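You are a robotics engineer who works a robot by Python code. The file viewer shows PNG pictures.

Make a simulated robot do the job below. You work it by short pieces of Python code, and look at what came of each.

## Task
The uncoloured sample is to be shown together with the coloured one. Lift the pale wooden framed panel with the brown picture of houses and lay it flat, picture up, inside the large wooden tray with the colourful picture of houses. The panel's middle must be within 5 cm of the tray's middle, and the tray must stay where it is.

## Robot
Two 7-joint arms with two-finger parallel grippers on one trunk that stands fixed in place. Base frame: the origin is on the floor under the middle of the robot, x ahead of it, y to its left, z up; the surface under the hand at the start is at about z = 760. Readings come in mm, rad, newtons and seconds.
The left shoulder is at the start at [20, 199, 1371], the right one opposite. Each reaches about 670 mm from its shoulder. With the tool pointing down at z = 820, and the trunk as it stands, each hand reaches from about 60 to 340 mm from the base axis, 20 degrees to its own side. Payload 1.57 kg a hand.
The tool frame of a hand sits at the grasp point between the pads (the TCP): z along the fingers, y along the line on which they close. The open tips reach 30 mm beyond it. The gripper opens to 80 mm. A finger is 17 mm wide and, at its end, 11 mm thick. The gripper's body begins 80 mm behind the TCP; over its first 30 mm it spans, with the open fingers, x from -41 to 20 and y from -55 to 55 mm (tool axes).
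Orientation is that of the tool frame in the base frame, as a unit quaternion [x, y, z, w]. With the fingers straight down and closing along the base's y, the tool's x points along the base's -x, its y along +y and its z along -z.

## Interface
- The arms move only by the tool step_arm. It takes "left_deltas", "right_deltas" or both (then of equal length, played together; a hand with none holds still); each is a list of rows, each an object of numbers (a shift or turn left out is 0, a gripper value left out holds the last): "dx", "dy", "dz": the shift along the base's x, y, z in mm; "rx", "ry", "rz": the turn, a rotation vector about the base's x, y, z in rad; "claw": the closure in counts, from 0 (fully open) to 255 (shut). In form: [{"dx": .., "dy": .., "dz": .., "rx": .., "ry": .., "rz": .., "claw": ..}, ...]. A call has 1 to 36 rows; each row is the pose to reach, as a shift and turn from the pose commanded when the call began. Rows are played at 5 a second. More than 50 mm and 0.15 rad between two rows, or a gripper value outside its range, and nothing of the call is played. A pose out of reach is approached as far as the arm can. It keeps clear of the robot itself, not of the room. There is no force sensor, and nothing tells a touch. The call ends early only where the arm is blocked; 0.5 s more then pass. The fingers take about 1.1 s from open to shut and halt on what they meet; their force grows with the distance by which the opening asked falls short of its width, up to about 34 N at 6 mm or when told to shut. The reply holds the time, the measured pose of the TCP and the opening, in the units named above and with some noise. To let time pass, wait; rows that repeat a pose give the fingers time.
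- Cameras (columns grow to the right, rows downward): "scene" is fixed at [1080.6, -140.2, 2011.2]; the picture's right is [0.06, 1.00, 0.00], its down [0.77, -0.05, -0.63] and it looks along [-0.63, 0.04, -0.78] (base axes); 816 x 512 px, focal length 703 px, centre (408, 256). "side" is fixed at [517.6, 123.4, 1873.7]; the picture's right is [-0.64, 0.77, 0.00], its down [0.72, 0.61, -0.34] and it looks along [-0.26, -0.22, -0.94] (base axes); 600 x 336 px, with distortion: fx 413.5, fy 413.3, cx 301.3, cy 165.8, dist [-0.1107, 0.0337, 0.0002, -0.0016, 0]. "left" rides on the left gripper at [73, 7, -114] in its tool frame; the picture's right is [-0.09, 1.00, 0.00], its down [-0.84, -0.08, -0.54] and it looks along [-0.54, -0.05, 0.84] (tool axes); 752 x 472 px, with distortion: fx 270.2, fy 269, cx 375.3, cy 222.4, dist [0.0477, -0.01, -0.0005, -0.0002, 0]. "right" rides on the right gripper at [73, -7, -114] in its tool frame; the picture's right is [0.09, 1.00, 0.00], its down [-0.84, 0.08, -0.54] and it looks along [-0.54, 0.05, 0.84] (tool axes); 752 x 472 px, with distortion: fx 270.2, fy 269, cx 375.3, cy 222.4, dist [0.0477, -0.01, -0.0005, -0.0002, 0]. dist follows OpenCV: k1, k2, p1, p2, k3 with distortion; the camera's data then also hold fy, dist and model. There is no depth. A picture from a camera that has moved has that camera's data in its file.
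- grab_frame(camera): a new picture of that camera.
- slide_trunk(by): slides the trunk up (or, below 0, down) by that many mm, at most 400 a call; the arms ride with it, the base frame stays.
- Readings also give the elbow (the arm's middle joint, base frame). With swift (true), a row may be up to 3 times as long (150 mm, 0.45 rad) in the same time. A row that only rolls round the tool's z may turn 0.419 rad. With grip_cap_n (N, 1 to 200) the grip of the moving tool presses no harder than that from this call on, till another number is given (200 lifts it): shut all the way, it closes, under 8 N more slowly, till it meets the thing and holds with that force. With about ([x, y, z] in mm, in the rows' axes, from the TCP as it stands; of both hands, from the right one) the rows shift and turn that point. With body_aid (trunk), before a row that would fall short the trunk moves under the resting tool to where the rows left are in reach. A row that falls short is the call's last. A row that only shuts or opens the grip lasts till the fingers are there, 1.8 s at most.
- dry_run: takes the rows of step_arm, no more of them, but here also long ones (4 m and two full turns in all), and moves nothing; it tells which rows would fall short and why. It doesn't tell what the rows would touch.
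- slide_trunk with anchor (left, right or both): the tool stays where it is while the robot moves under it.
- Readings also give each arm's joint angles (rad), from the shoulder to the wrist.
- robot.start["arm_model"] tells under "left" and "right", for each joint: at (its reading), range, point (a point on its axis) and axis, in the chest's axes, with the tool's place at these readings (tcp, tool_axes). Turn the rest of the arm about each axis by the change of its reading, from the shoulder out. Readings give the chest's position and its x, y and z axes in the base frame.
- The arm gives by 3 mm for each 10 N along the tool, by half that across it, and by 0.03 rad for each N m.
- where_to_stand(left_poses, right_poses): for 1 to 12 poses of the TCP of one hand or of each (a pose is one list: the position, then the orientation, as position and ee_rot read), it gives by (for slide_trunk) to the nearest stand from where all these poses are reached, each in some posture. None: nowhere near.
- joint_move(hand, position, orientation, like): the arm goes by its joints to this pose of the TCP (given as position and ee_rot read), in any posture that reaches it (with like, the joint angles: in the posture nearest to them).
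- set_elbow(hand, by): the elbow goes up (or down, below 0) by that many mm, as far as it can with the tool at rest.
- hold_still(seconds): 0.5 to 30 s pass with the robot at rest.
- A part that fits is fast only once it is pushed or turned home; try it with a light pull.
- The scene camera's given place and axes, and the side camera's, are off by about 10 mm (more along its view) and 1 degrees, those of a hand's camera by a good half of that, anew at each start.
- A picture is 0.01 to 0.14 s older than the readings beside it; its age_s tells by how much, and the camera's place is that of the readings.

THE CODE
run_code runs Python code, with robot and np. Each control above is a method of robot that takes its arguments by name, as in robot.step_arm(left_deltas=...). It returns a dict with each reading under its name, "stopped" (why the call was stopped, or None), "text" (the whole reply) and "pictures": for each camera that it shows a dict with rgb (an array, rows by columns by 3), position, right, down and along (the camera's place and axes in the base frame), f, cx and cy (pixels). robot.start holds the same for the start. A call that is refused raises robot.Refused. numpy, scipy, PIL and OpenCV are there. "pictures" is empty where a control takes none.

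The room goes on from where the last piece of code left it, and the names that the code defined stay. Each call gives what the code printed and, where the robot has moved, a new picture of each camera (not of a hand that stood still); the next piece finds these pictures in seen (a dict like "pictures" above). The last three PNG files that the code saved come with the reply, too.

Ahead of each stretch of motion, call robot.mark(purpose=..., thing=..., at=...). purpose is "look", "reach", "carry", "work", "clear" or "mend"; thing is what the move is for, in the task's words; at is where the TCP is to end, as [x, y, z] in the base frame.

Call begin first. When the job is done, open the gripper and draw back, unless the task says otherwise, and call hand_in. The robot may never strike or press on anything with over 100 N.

Request:
begin()

```text
The code runs in /workdir/runs/start0.
time_s: 0.0
left_position: [396.2, 296.2, 1087.0]
left_ee_rot: [0.0, 1.0, -0.001, 0.0]
left_finger_gap: 80.1
left_joint angles: [1.066, 0.819, -1.047, 1.314, 1.21, -1.614, 0.398]
left_elbow: [187.3, 357.8, 1296.9]
right_position: [226.1, -266.2, 992.6]
right_ee_rot: [-0.001, 1.0, -0.001, 0.0]
right_finger_gap: 80.0
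right_joint angles: [-0.098, 0.817, -0.271, 2.105, 0.742, -1.67, 0.559]
right_elbow: [28.7, -367.4, 1199.9]
trunk travel left (down, up): [-746.0, 494.0]
chest position: [1.2, -0.6, 1371.1]
chest axes: [[1.0, 0.0, 0.0], [0.0, 1.0, 0.0], [0.0, 0.0, 1.0]]
at 0 s; pictures: scene, right, left, side
```

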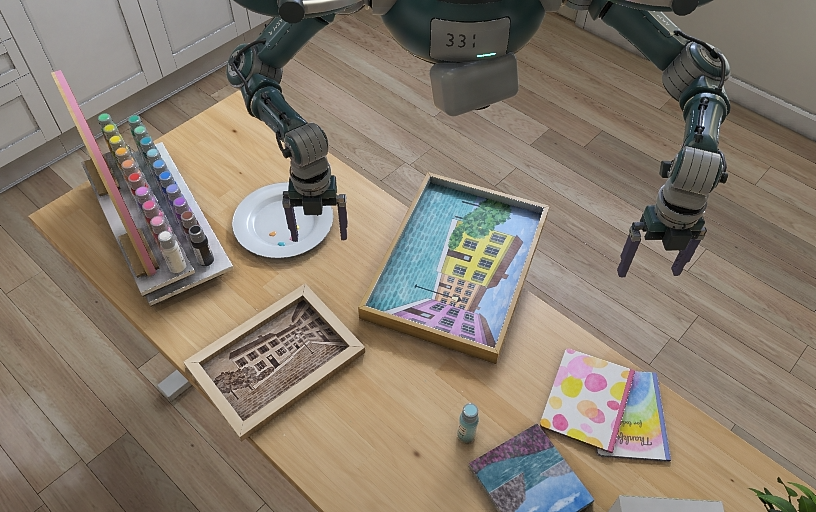

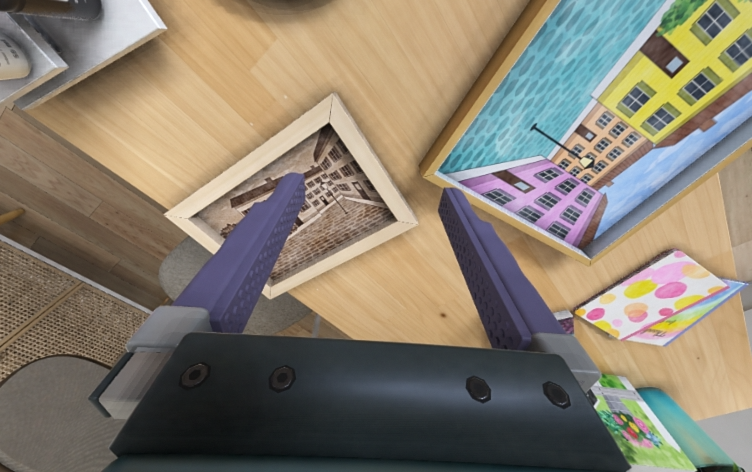

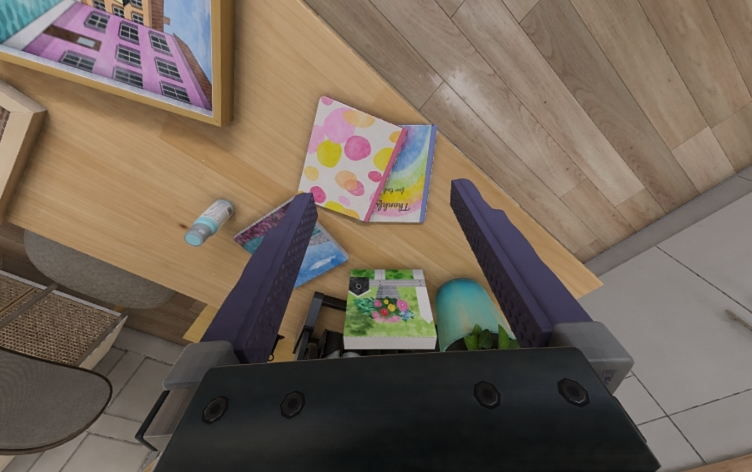

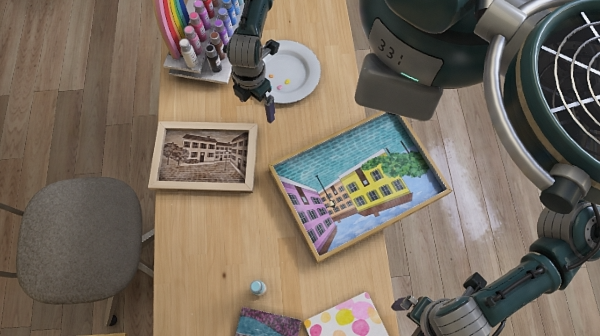

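```python
import cv2, pickle
from PIL import Image
S=robot.start
print(S.keys())
for k,p in S['pictures'].items():
    print(k,{a:(b if a!='rgb' else b.shape) for a,b in p.items()})
def crop(p,box,s,name):
    im=Image.fromarray(np.asarray(p['rgb']).astype(np.uint8)).crop(box)
    im=im.resize((im.width*s,im.height*s),Image.BICUBIC); im.save(name)
P=S['pictures']
crop(P['scene'],(170,270,380,450),6,'a.png')
crop(P['scene'],(345,160,565,375),5,'b.png')
crop(P['right'],(150,80,430,310),5,'c.png')
print(S['arm_model'])
```

```text
dict_keys(['stopped', 'text', 'time_s', 'left_position', 'left_ee_rot', 'left_finger_gap', 'left_joint angles', 'left_elbow', 'right_position', 'right_ee_rot', 'right_finger_gap', 'right_joint angles', 'right_elbow', 'trunk travel left (down, up)', 'chest position', 'chest axes', 'pictures', 'arm_model'])
scene {'position': array([1080.6, -140.2, 2011.2]), 'right': array([0.0605, 0.9982, 0.    ]), 'down': array([ 0.7741, -0.0469, -0.6313]), 'along': array([-0.6302,  0.0382, -0.7755]), 'f': 703.4, 'cx': 408.0, 'cy': 256.0, 'age_s': 0.117, 'rgb': (512, 816, 3)}
right {'position': array([ 152.9, -271.6, 1107.8]), 'right': array([-9.380e-02,  9.956e-01, -2.000e-04]), 'down': array([0.8364, 0.0789, 0.5425]), 'along': array([ 0.5401,  0.0507, -0.8401]), 'f': 270.2, 'cx': 375.3, 'cy': 222.4, 'fy': 269.0, 'dist': array([ 0.0477, -0.01  , -0.0005, -0.0002,  0.    ]), 'model': 'radial', 'age_s': 0.103, 'rgb': (472, 752, 3)}
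left {'position': array([ 324.1,  302.4, 1200.6]), 'right': array([ 9.100e-02,  9.958e-01, -7.000e-04]), 'down': array([ 0.8367, -0.0762,  0.5423]), 'along': array([ 0.54  , -0.05  , -0.8402]), 'f': 270.2, 'cx': 375.3, 'cy': 222.4, 'fy': 269.0, 'dist': array([ 0.0477, -0.01  , -0.0005, -0.0002,  0.    ]), 'model': 'radial', 'age_s': 0.104, 'rgb': (472, 752, 3)}
side {'position': array([ 517.6,  123.4, 1873.7]), 'right': array([-0.6439,  0.7651,  0.    ]), 'down': array([ 0.72  ,  0.6059, -0.3384]), 'along': array([-0.2589, -0.2179, -0.941 ]), 'f': 413.5, 'cx': 301.3, 'cy': 165.8, 'fy': 413.3, 'dist': array([-0.1107,  0.0337,  0.0002, -0.0016,  0.    ]), 'model': 'radial', 'age_s': 0.116, 'rgb': (336, 600, 3)}
{'left': {'at': [1.0664, 0.81926, -1.04772, 1.31441, 1.21021, -1.61426, 0.39759], 'range': [[-1.15192, 2.96706], [-0.40143, 2.56563], [-2.56563, 2.56563], [0.03491, 2.51327], [-2.86234, 2.86234], [-2.00713, 2.00713], [-3.00197, 3.00197]], 'point': [[20.0, 137.8, 0.0], [20.0, 198.9, 0.0], [62.9, 251.4, -23.7], [183.8, 358.2, -75.5], [258.8, 353.3, -81.7], [397.1, 295.2, -75.1], [397.1, 295.2, -130.1]], 'axis': [[0.0, -1.0, 0.0], [0.4833, 0.0, 0.8754], [-0.5977, -0.7306, 0.33], [-0.0992, -0.3411, -0.9348], [-0.9211, 0.3869, -0.0434], [-0.3873, -0.922, 0.0], [0.0, 0.0001, 1.0]], 'slides': [False, False, False, False, False, False, False], 'tcp': [397.1, 295.2, -285.1], 'tool_axes': [[-1.0, 0.0, 0.0], [0.0, 1.0, -0.0001], [0.0, -0.0001, -1.0]]}, 'right': {'at': [-0.09809, 0.81594, -0.27105, 2.10487, 0.74107, -1.67011, 0.55885], 'range': [[-1.15192, 2.96706], [-0.40143, 2.56563], [-2.56563, 2.56563], [0.03491, 2.51327], [-2.86234, 2.86234], [-2.00713, 2.00713], [-3.00197, 3.00197]], 'point': [[20.0, -137.8, 0.0], [20.0, -198.9, 0.0], [15.2, -251.2, -48.9], [28.6, -368.4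, -170.7], [99.1, -345.0, -182.9], [225.7, -265.6, -168.1], [225.7, -265.7, -223.1]], 'axis': [[0.0, -1.0, 0.0], [-0.9952, 0.0, 0.098], [-0.0671, -0.7284, -0.6818], [0.3353, -0.6601, 0.6722], [0.843, 0.5287, 0.0987], [0.5312, -0.8472, 0.0006], [-0.0001, -0.0008, -1.0]], 'slides': [False, False, False, False, False, False, False], 'tcp': [225.7, -265.8, -378.1], 'tool_axes': [[-1.0, -0.0012, 0.0001], [-0.0012, 1.0, -0.0008], [-0.0001, -0.0008, -1.0]]}}
at 0 s; pictures: a.png, b.png, c.png
```

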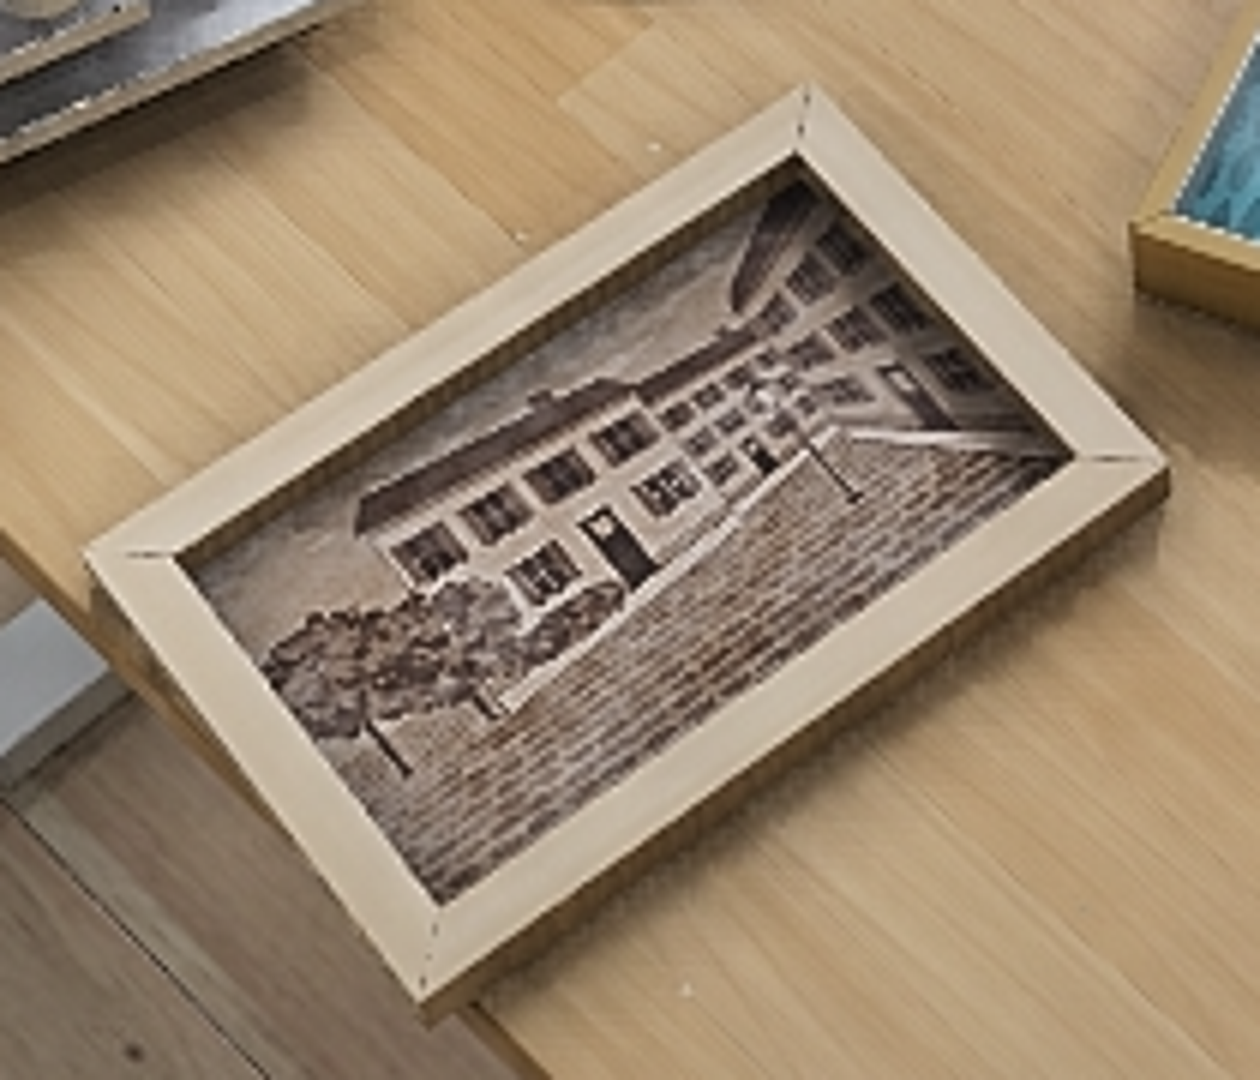

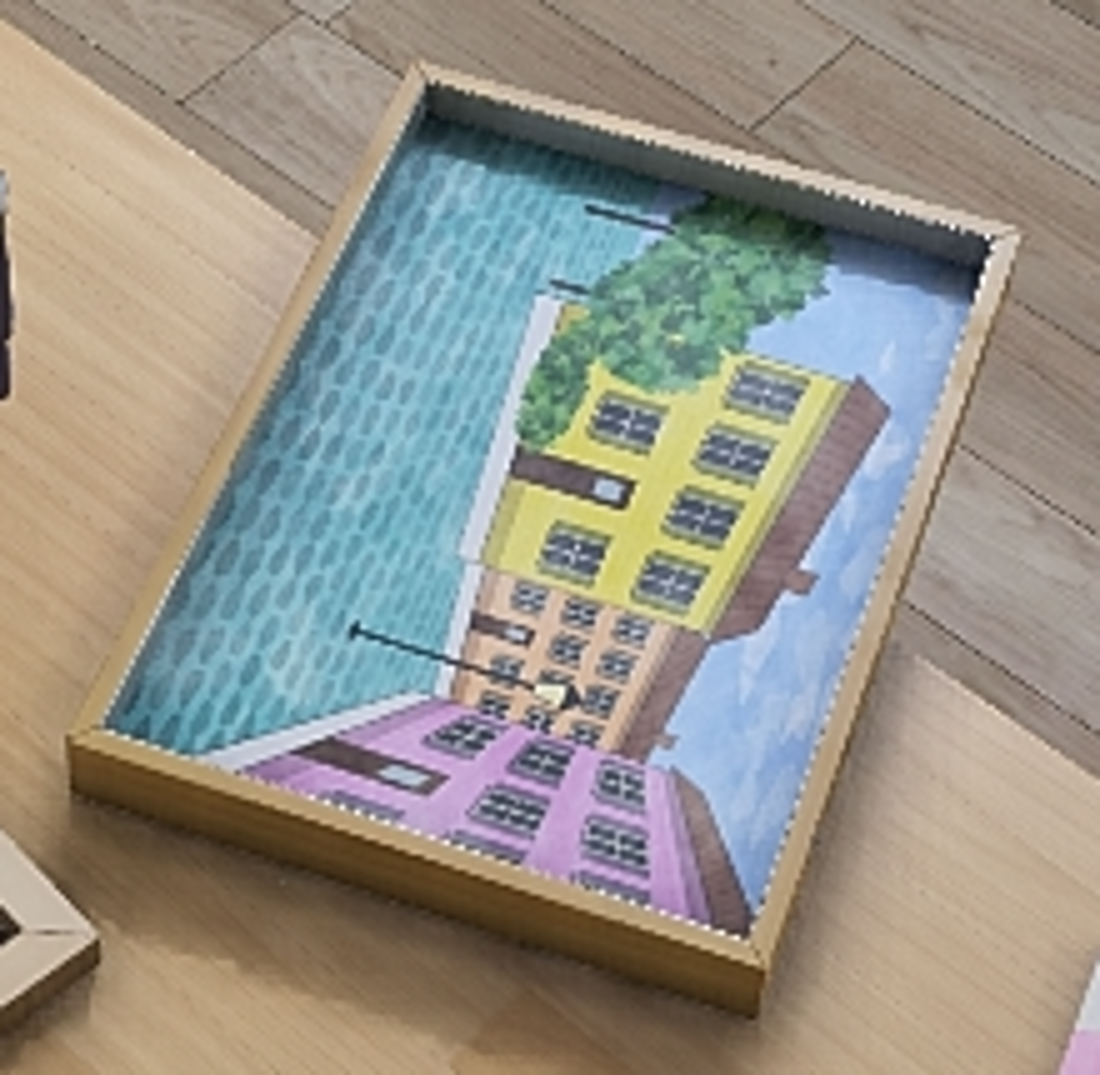

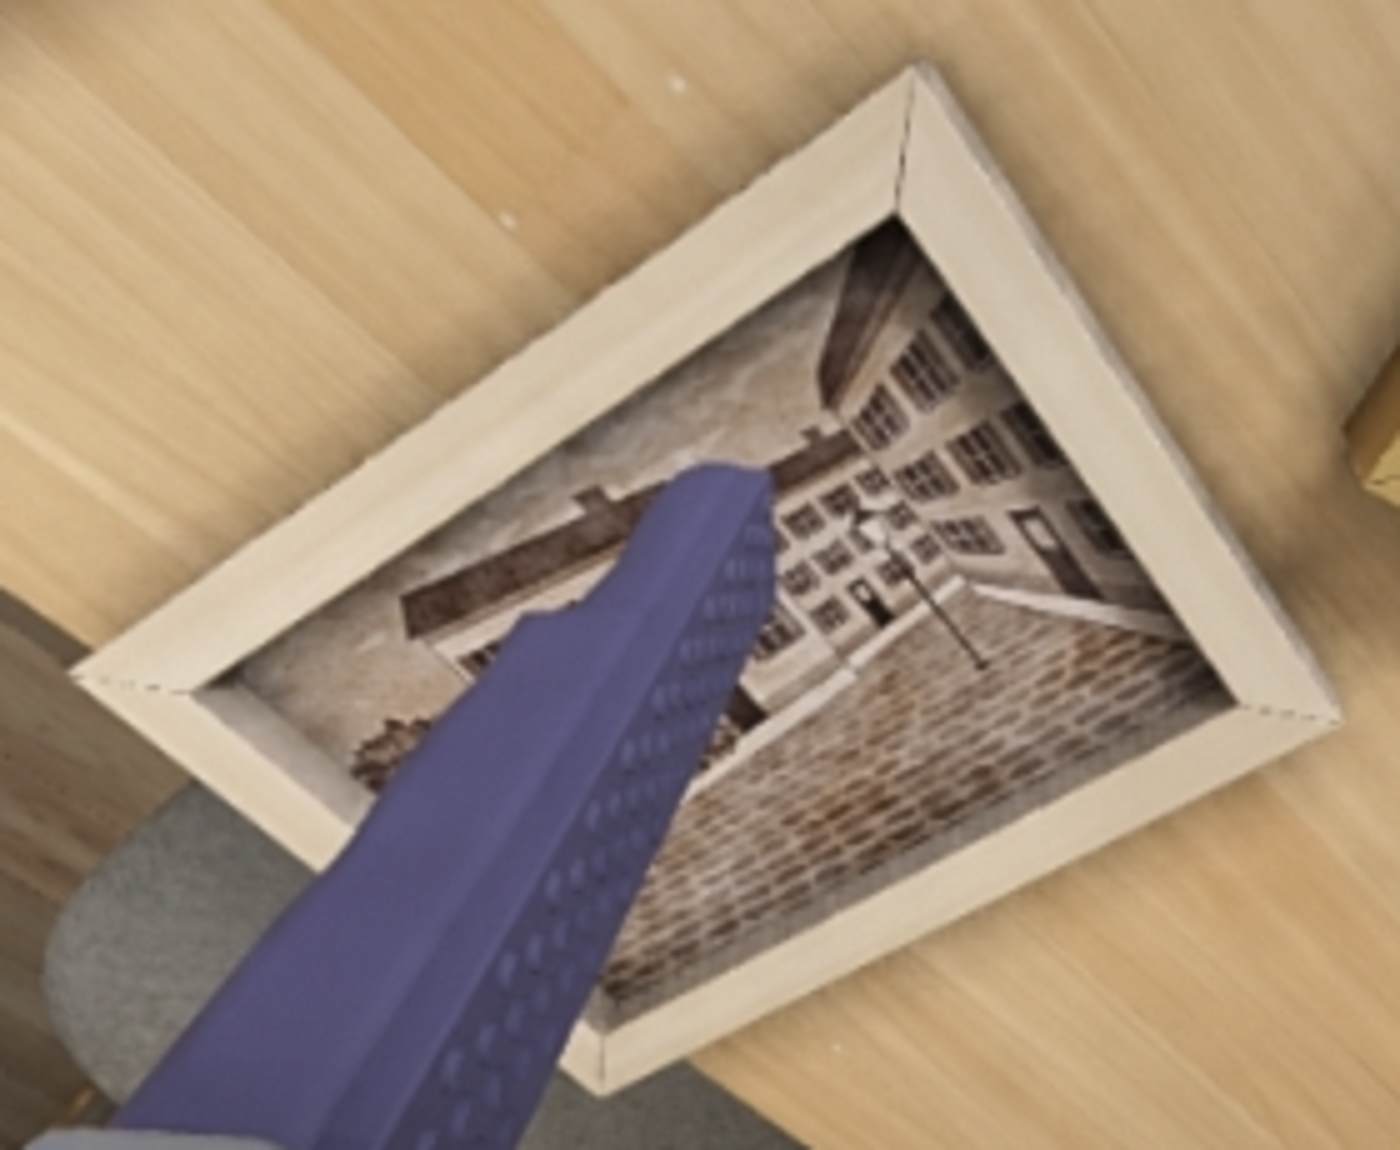

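```python
crop(P['side'],(135,105,275,210),9,'a.png')
crop(P['side'],(255,100,465,275),6,'b.png')
crop(P['right'],(400,0,752,290),4,'c.png')
```

```text
at 0 s; pictures: a.png, b.png, c.png
```

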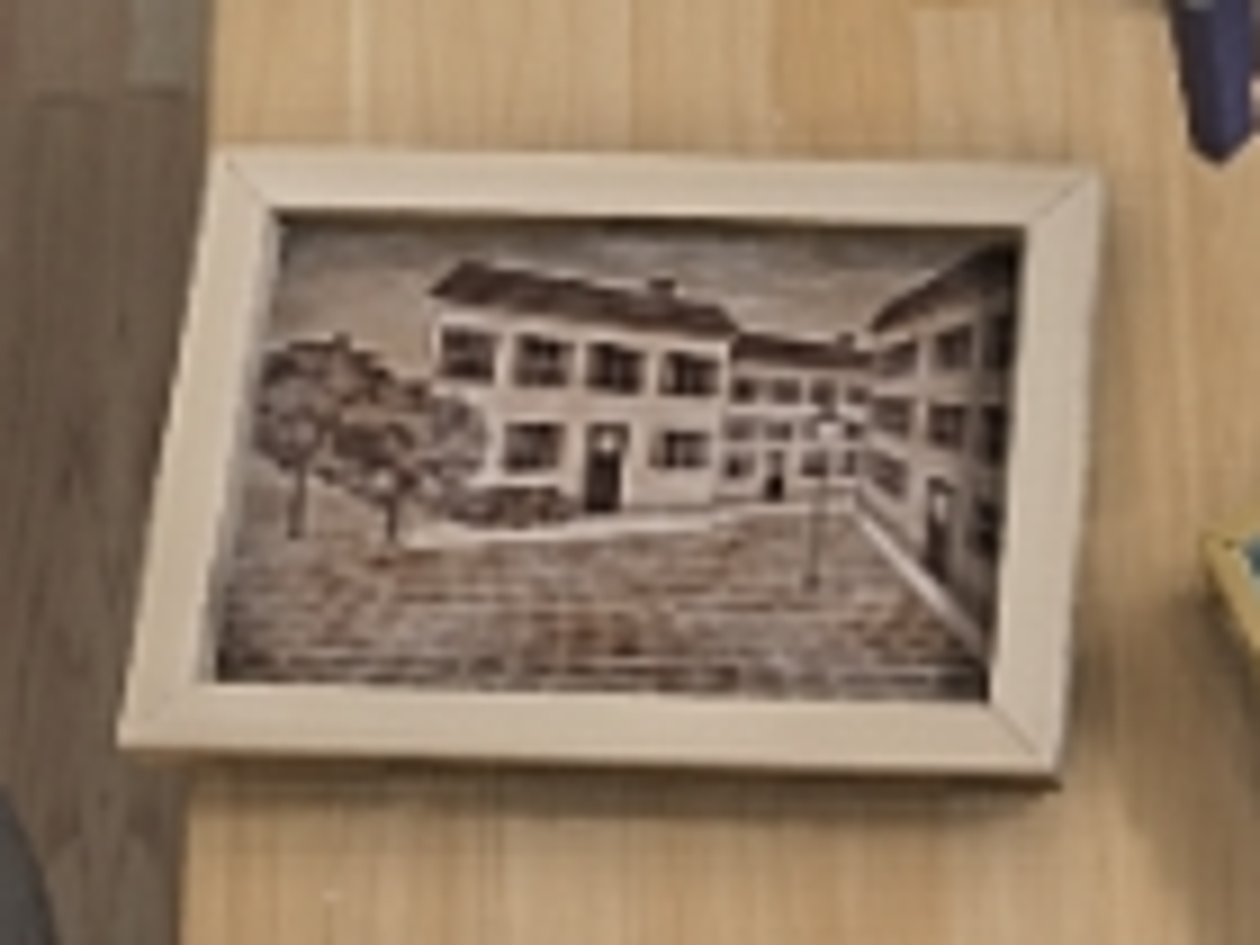

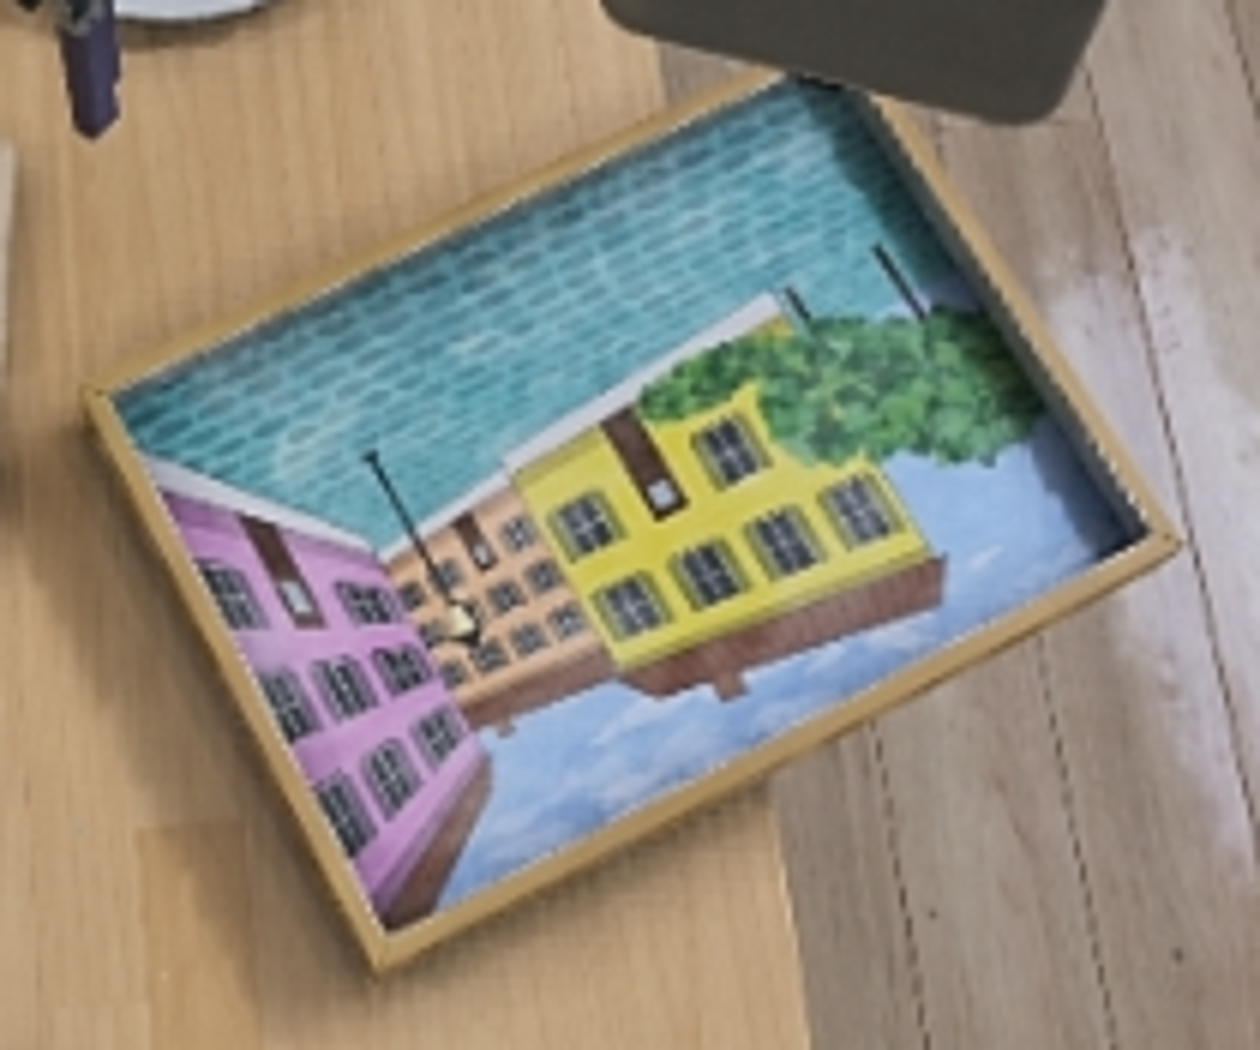

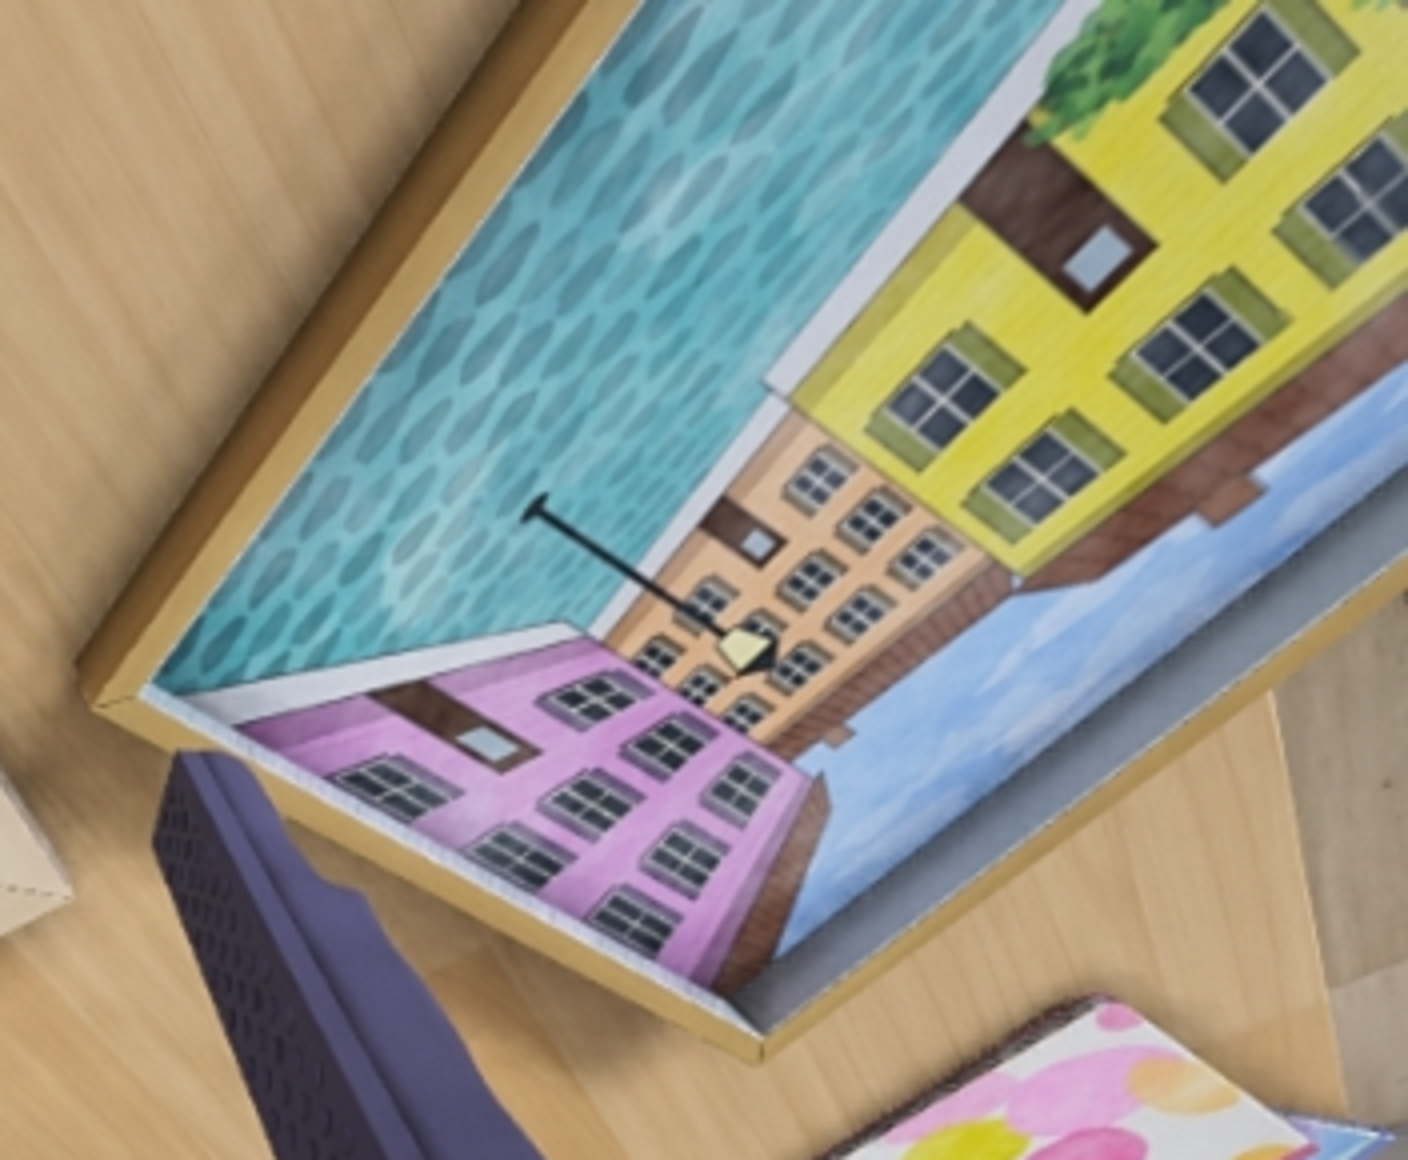

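```python
crop(P['left'],(0,0,260,250),5,'a.png')
```

```text
at 0 s; pictures: a.png
```

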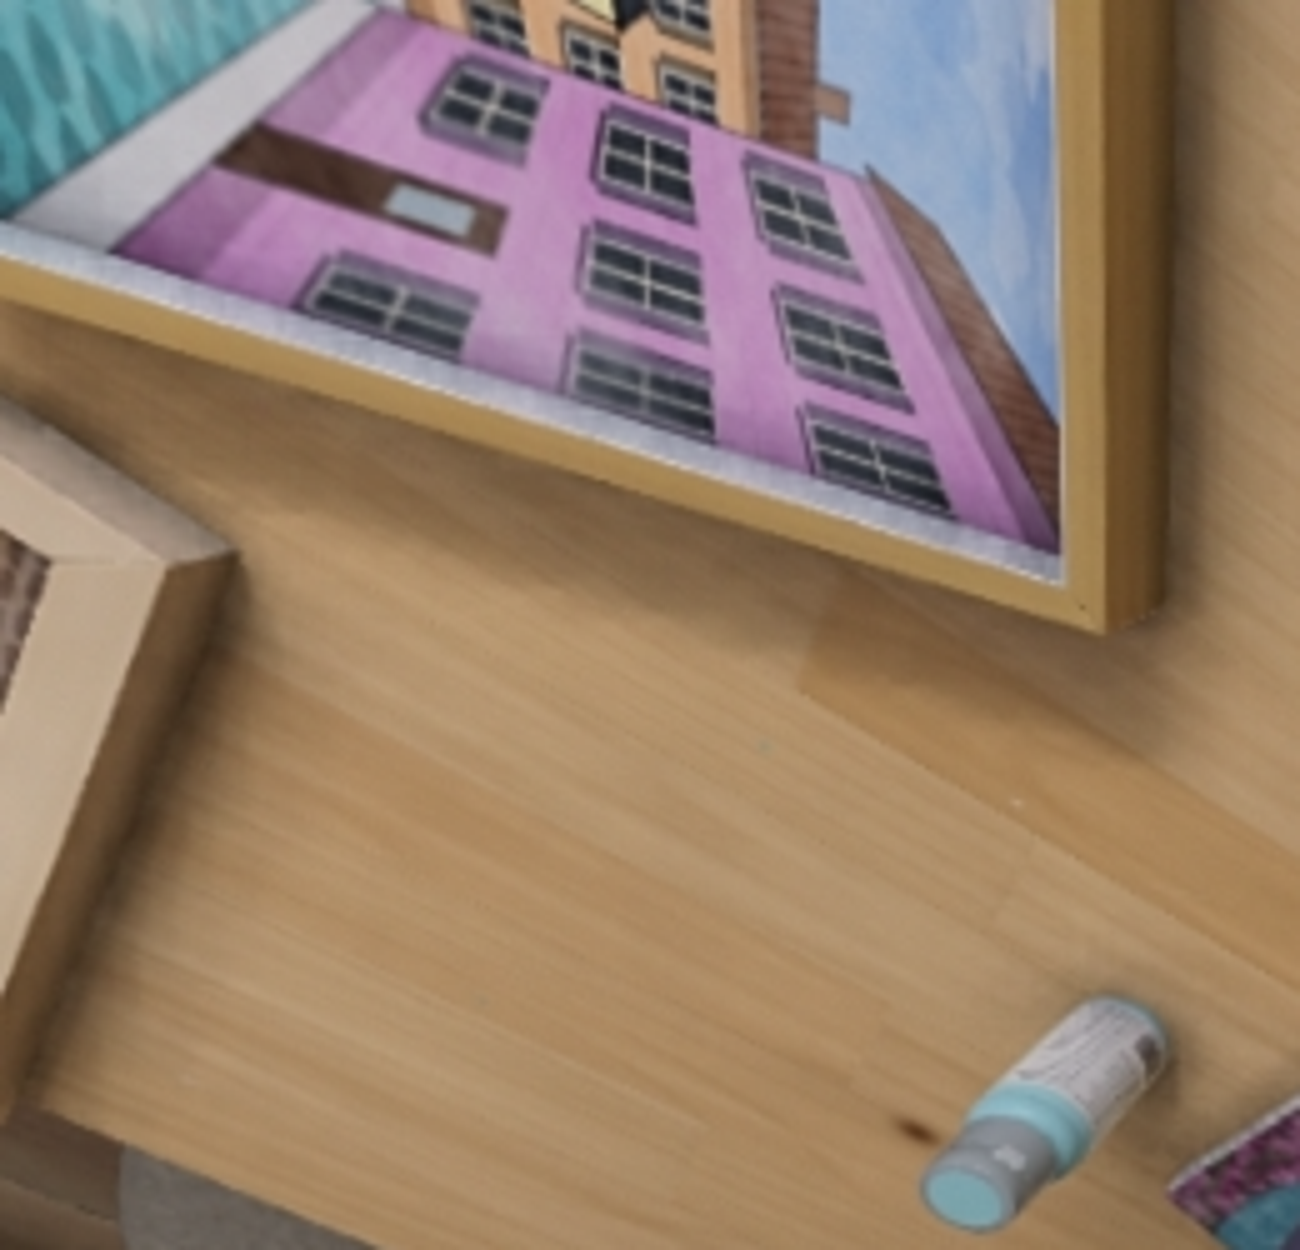

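```python
from scipy.optimize import least_squares
from scipy.spatial.transform import Rotation as R
np.set_printoptions(precision=1,suppress=True,linewidth=150)
def proj(p,X,d=np.zeros(6)):
    M=np.array([p['right'],p['down'],p['along']],float)
    M=M@R.from_rotvec(d[3:]).as_matrix().T
    c=(np.atleast_2d(X)-(np.asarray(p['position'])+d[:3]))@M.T
    x=c[:,0]/c[:,2];y=c[:,1]/c[:,2]
    k=p.get('dist',np.zeros(5)); r2=x*x+y*y
    rad=1+k[0]*r2+k[1]*r2**2+k[4]*r2**3
    xd=x*rad+2*k[2]*x*y+k[3]*(r2+2*x*x); yd=y*rad+k[2]*(r2+2*y*y)+2*k[3]*x*y
    return np.c_[p['f']*xd+p['cx'],p.get('fy',p['f'])*yd+p['cy']].squeeze()
def ray(p,uv,d=np.zeros(6)):
    K=np.array([[p['f'],0,p['cx']],[0,p.get('fy',p['f']),p['cy']],[0,0,1]])
    n=cv2.undistortPointsIter(np.array([[uv]],float),K,np.array(p.get('dist',np.zeros(5)),float),None,None,(3,100,1e-9))[0,0]
    M=np.array([p['right'],p['down'],p['along']],float)@R.from_rotvec(d[3:]).as_matrix().T
    v=M.T@np.array([n[0],n[1],1]); return np.asarray(p['position'])+d[:3],v/np.linalg.norm(v)
def onz(p,uv,z,d=np.zeros(6)):
    o,v=ray(p,uv,d); return o+v*(z-o[2])/v[2]
def cv(box,s): return lambda u,v:(box[0]+u/s,box[1]+v/s)
sa=cv((170,270),6); sb=cv((345,160),5); ra=cv((150,80),5); rb=cv((400,0),4); da=cv((135,105),9); db=cv((255,100),6); la=cv((0,0),5)
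obs={
'A':dict(scene=sa(808,85),right=ra(918,63),side=da(1100,172)),
'B':dict(scene=sa(1167,465),right=ra(1340,720),side=da(1058,770),left=la(165,567)),
'C':dict(scene=sa(420,1003),right=ra(603,1097),side=da(118,745)),
'D':dict(scene=sa(85,556),right=ra(72,677),side=da(218,150)),
'Ai':dict(scene=sa(798,150),right=ra(897,212),side=da(1027,226)),
'Bi':dict(scene=sa(1075,460),right=ra(1240,706),side=da(990,703),left=la(50,562)),
'Ci':dict(scene=sa(440,906),right=ra(605,1035),side=da(215,684)),
'Di':dict(scene=sa(175,556),right=ra(190,692),side=da(272,210)),
'Bb':dict(scene=sa(1167,497),left=la(238,552),side=da(1057,790)),
'plamp':dict(scene=sa(853,497),right=ra(983,665),side=da(812,585)),
'proof':dict(scene=sa(355,533),right=ra(410,638),side=da(430,293)),
'pchim':dict(scene=sa(543,400),right=ra(592,497),side=da(661,287)),
'T1':dict(scene=sb(68,735),side=db(83,392),right=rb(97,708)),
'T2':dict(scene=sb(768,965),side=db(378,972),right=rb(762,1062),left=la(1103,632)),
'T3':dict(scene=sb(1020,232),side=db(1185,542)),
'T1b':dict(scene=sb(72,790),right=rb(78,665)),
'T2b':dict(scene=sb(757,1015),left=la(1163,605)),
'tlamp':dict(scene=sb(355,630),side=db(371,457),right=rb(535,508)),
'tdoor':dict(scene=sb(608,489),side=db(661,494),right=rb(1097,258)),
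'tdoor2':dict(scene=sb(402,775),side=db(293,597),right=rb(488,743),left=la(430,208)),
'tchim':dict(scene=sb(668,742),side=db(505,729),right=rb(838,736),left=la(835,104)),
'w1':dict(scene=sa(655,147),right=ra(677,85)),
'w2':dict(scene=sa(521,236),right=ra(507,220)),
'w3':dict(scene=sa(686,990),right=ra(836,1047),side=da(331,893)),
}
cams=dict(P)
def BA(obs,cams,extra=None):
    cn=list(cams); names=list(obs)
    X0=[]
    for n in names:
        c=list(obs[n])[0]; X0.append(onz(cams[c],obs[n][c],770))
    x0=np.r_[np.zeros(6*len(cn)),np.ravel(X0)]
    def f(x):
        D={c:x[6*i:6*i+6] for i,c in enumerate(cn)}
        X={n:x[6*len(cn)+3*i:6*len(cn)+3*i+3] for i,n in enumerate(names)}
        r=[]
        for n in names:
            for c,uv in obs[n].items(): r+=list((proj(cams[c],X[n],D[c])-uv)/0.5)
        for c in cn:
            s=(6,0.010) if c in('scene','side') else (3.5,0.006)
            r+=list(D[c][:3]/s[0])+list(D[c][3:]/s[1])
        if extra: r+=list(extra(X,D))
        return np.array(r)
    s=least_squares(f,x0,x_scale='jac')
    x=s.x
    return {n:x[6*len(cn)+3*i:6*len(cn)+3*i+3] for i,n in enumerate(names)},{c:x[6*i:6*i+6] for i,c in enumerate(cn)},s
def ex(X,D):
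    r=[]
    for g in (['A','B','C','D','Ai','Bi','Ci','Di'],['T1','T2','T3'],['w1','w2','w3','Bb','T1b','T2b'],['tlamp','tdoor','tdoor2','tchim'],['plamp','proof','pchim']):
        z=np.array([X[n][2] for n in g]); r+=list((z-z.mean())/0.7)
    return r
for e in (None,ex):
    X,D,s=BA(obs,cams,e)
    print('cost',s.cost)
    for n in X: print(n,X[n])
    for c in D: print(c,D[c][:3],np.degrees(D[c][3:]))
```

```text
cost 23.02176596920403
A [ 199.3 -313.9  775.8]
B [ 361.9 -188.2  778.2]
C [ 542.4 -418.1  780. ]
D [ 380.8 -544.1  779.4]
Ai [ 230.3 -317.4  780.3]
Bi [ 358.7 -218.4  778.9]
Ci [ 510.4 -413.8  779.9]
Di [ 382.9 -514.1  779.4]
Bb [ 362.3 -189.3  757.2]
plamp [ 361.6 -293.9  763.5]
proof [ 368.5 -459.4  764.1]
pchim [ 318.4 -402.2  763.3]
T1 [ 279.1 -198.3  798.7]
T2 [397.7  75.1 798.3]
T3 [  8.1 242.8 785.3]
T1b [ 280.  -199.   760.4]
T2b [398.6  74.6 760.1]
tlamp [214.3 -77.5 775.7]
tdoor [142.4  38.4 775.3]
tdoor2 [288.7 -61.2 775.8]
tchim [276.4  50.2 775.6]
w1 [ 212.1 -371.4  759.6]
w2 [ 247.6 -415.9  758.5]
w3 [ 532.6 -340.7  759.5]
scene [ 2.5  2.1 -6. ] [ 0.1 -1.4  0.8]
right [-0.9 -1.   1.8] [0.2 0.  0.3]
left [-0.2  0.4 -0.8] [-0.   0.1 -0.5]
side [ 0.8 -0.5  2.9] [-0.1 -0.2 -0.5]
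cost 29.26733526255014
A [ 198.6 -313.3  779.1]
B [ 361.2 -188.   779.4]
C [ 541.5 -417.9  779.8]
D [ 380.  -543.7  779.6]
Ai [ 229.6 -317.2  780. ]
Bi [ 357.9 -218.3  779.8]
Ci [ 509.6 -413.6  779.8]
Di [ 382.1 -513.8  779.6]
Bb [ 361.9 -188.4  759.5]
plamp [ 360.8 -293.7  764.2]
proof [ 367.6 -459.1  764.3]
pchim [ 317.5 -401.8  764.1]
T1 [ 278.4 -198.1  799.3]
T2 [397.   75.1 799.2]
T3 [ 15.9 240.1 799. ]
T1b [ 279.3 -198.6  760.3]
T2b [397.7  74.5 760.2]
tlamp [213.6 -77.4 777. ]
tdoor [141.8  38.4 776.9]
tdoor2 [288.  -61.1 776.9]
tchim [275.7  50.3 776.9]
w1 [ 211.4 -371.1  760.1]
w2 [ 246.8 -415.3  759.8]
w3 [ 531.7 -340.4  759.9]
scene [ 5.1 -0.2 -7.5] [ 0.2 -1.2  0.8]
right [-0.9 -1.1  2.7] [0.2 0.2 0.3]
left [-0.8  0.8 -0.4] [-0.1  0.1 -0.5]
side [-0.3  1.3  0.8] [-0.2 -0.2 -0.5]
at 0 s; pictures: none, as the robot has not moved
```

```python
X['T4']=onz(P['scene'],sb(418,62),799,D['scene']); print('T4',X['T4'],X['T1']+X['T3']-X['T2'])
E=[onz(P['scene'],sb(*uv),760,D['scene']) for uv in [(0,20),(318,235),(920,660),(1100,778)]]+[onz(P['side'],db(*uv),760,D['side']) for uv in [(657,45),(772,780),(808,1045)]]+[onz(P['right'],rb(*uv),760,D['right']) for uv in [(1272,692),(1345,1110)]]
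E=np.array(E); print(E)
m=E.mean(0); u=np.linalg.svd(E-m)[2][0]; n=np.array([u[1],-u[0],0]); n*=np.sign(n[0])
tc=(X['T1']+X['T2']+X['T3']+X['T4'])/4; pc=(X['A']+X['B']+X['C']+X['D'])/4
print('edge n',n*100,'tray c',tc,'inside by',(tc-m)@n,'panel c',pc)
for a,b in ['AB','BC','CD','DA']: 
    v=X[b]-X[a]; print(a,b,np.linalg.norm(v).round(1),np.degrees(np.arctan2(v[1],v[0])).round(1))
for a,b in [('T1','T2'),('T2','T3'),('T3','T4'),('T4','T1')]:
    v=X[b]-X[a]; print(a,b,np.linalg.norm(v).round(1),np.degrees(np.arctan2(v[1],v[0])).round(1))
g=(X['A']+X['D']+X['Ai']+X['Di'])/4; print('grasp',g)
def q(yaw): return (R.from_euler('z',yaw,degrees=True)*R.from_quat([0,1,0,0])).as_quat()
poses=[[g[0],g[1],795,*q(-51.8)],[g[0],g[1],860,*q(-51.8)],[111,-63,860,*q(-23.4)],[111,-63,812,*q(-23.4)],[111,-63,920,*q(-23.4)]]
print(robot.where_to_stand(right_poses=[[float(a) for a in p] for p in poses])['text'])
crop(P['scene'],(220,0,560,270),4,'a.png')
crop(P['scene'],(590,150,740,290),7,'b.png')
```

```text
T4 [-103.1  -30.2  799. ] [-102.7  -33.   799.1]
[[-179.4 -233.1  760. ]
 [ -29.2  -81.3  760. ]
 [ 227.2  166.9  760. ]
 [ 290.7  233.5  760. ]
 [ -53.9 -106.4  760. ]
 [ 213.1  157.7  760. ]
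 [ 298.7  240.4  760. ]
 [ 254.7  196.7  760. ]
 [ 428.7  369.2  760. ]]
edge n [ 70.3 -71.2   0. ] tray c [147.   21.8 799.1] inside by 49.18082941291868 panel c [ 370.3 -365.7  779.5]
A B 205.3 37.6
B C 292.2 -51.9
C D 204.8 -142.1
D A 293.3 128.2
T1 T2 297.8 66.5
T2 T3 415.3 156.6
T3 T4 295.3 -113.8
T4 T1 416.8 -23.8
grasp [ 297.6 -422.   779.6]
by: None
at 0 s; pictures: scene, side, a.png, b.png
```

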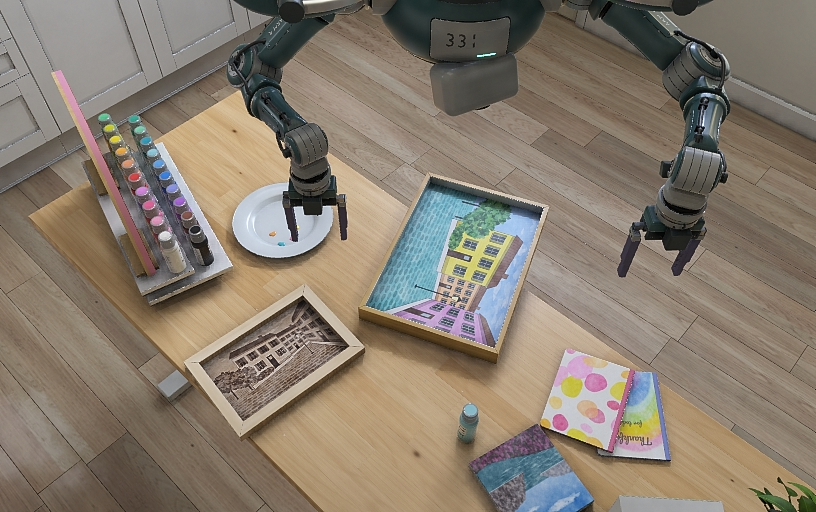

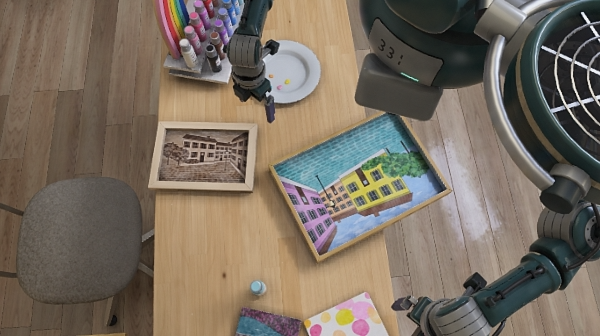

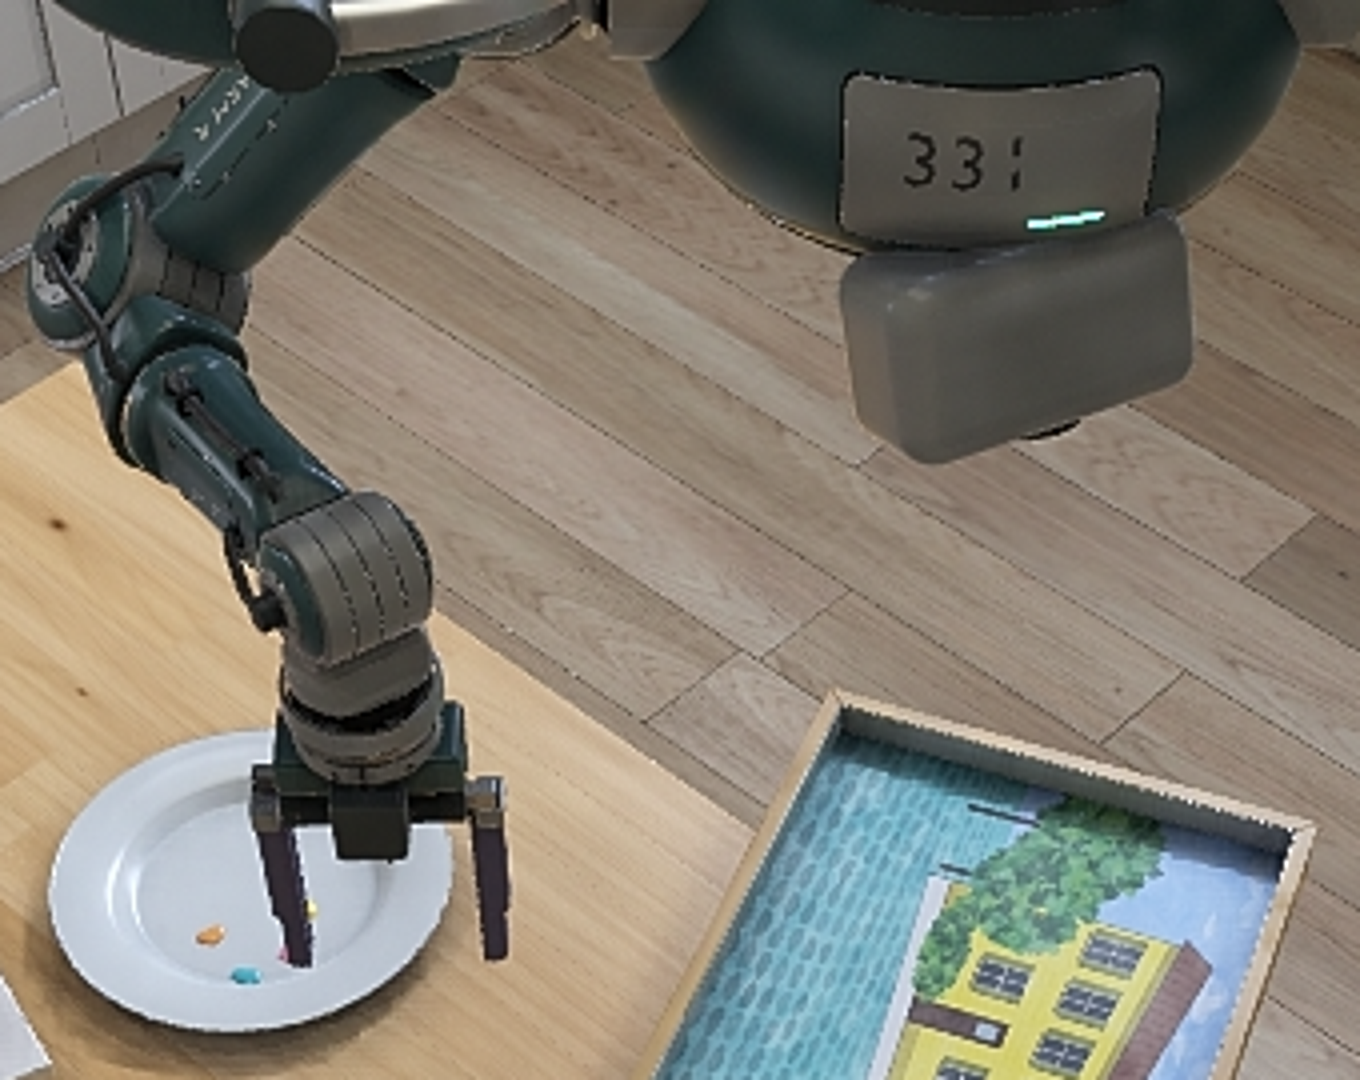

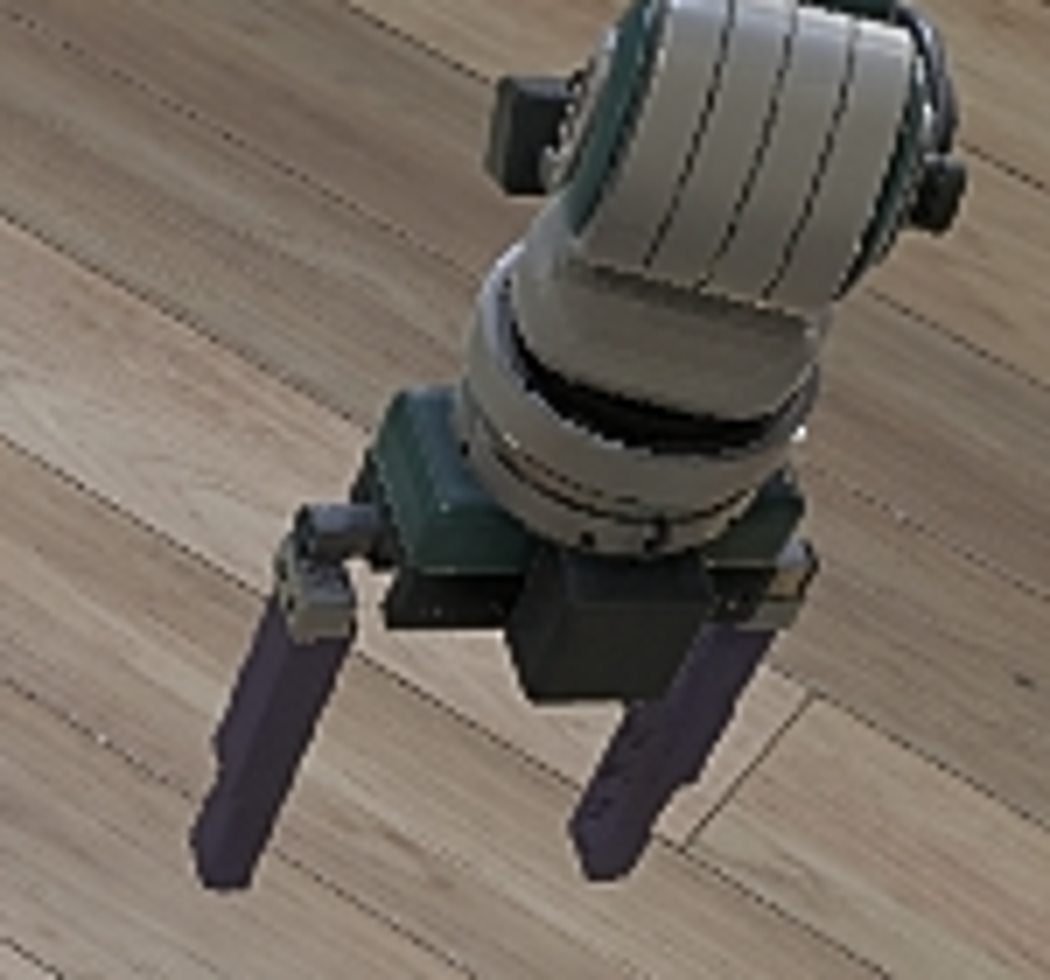

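```python
def wts(ps):
    r=robot.where_to_stand(right_poses=[[float(a) for a in p] for p in ps]); return r['text']
for p in poses: print(np.round(p[:3]),wts([p]))
print(wts([poses[0],poses[3]]))
print(wts([poses[0],poses[1],poses[2],poses[3]]))
for x,y in [(125,-70),(130,-80),(140,-75)]:
    for z in (812,840,860,900):
        print(x,y,z,wts([poses[0],[x,y,z,*q(-23.4)]]))
```

```text
[ 298. -422.  795.] by: -300.0
[ 298. -422.  860.] by: -200.0
[111 -63 860] by: 0.0
[111 -63 812] by: -100.0
[111 -63 920] by: 0.0
by: None
by: None
125 -70 812 by: None
125 -70 840 by: None
125 -70 860 by: None
125 -70 900 by: None
130 -80 812 by: None
130 -80 840 by: None
130 -80 860 by: None
130 -80 900 by: None
140 -75 812 by: None
140 -75 840 by: None
140 -75 860 by: None
140 -75 900 by: None
at 0 s; pictures: scene, side
```

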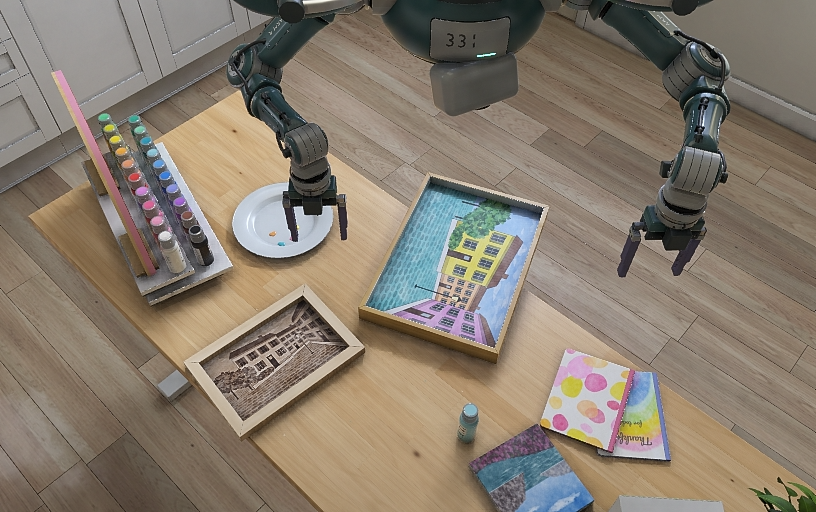

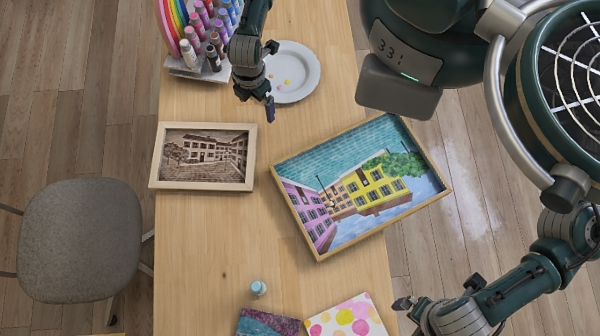

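```python
p0=np.array(S['right_position'])
def row(p,yaw,t=0,p0=p0,yaw0=0):
    return dict(dx=float(p[0]-p0[0]),dy=float(p[1]-p0[1]),dz=float(p[2]-t-p0[2]),rz=float(np.radians(yaw-yaw0)))
for t in (-80,-100,-120,-140,-170,-200):
    rows=[row([g[0],g[1],860],-51.8,t),row([g[0],g[1],795],-51.8,t),row([g[0],g[1],850],-51.8,t),row([200,-240,850],-38,t),row([118,-66,850],-23.4,t),row([118,-66,810],-23.4,t),row([118,-66,870],-23.4,t)]
    r=robot.dry_run(right_deltas=rows); print(t,r['text'],'\n')
```

```text
-80 every row is in reach 

-100 every row is in reach 

-120 right hand would fall short: row 7 (row 7: the arm would meet the robot's body; short by 16.0 mm and 0.0 rad; the last pose is in reach with the trunk moved by 50.0 mm; with body_aid the robot looks for a place from which the rows are in reach) 

-140 right hand would fall short: row 5, 7 (row 5: the arm would meet the robot's body; short by 22.0 mm and 0.035 rad; the last pose is in reach with the trunk moved by 50.0 mm; with body_aid the robot looks for a place from which the rows are in reach) 

-170 right hand would fall short: row 5, 6, 7 (row 5: the arm would meet the robot's body; short by 31.0 mm and 0.035 rad; the last pose is in reach with the trunk moved by 100.0 mm; with body_aid the robot looks for a place from which the rows are in reach) 

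-200 right hand would fall short: row 5, 6, 7 (row 5: joint 4 at its end (1 is at the shoulder); short by 146.0 mm and 0.192 rad; the last pose is in reach with the trunk moved by 100.0 mm; with body_aid the robot looks for a place from which the rows are in reach)
at 0 s; pictures: scene, side
```

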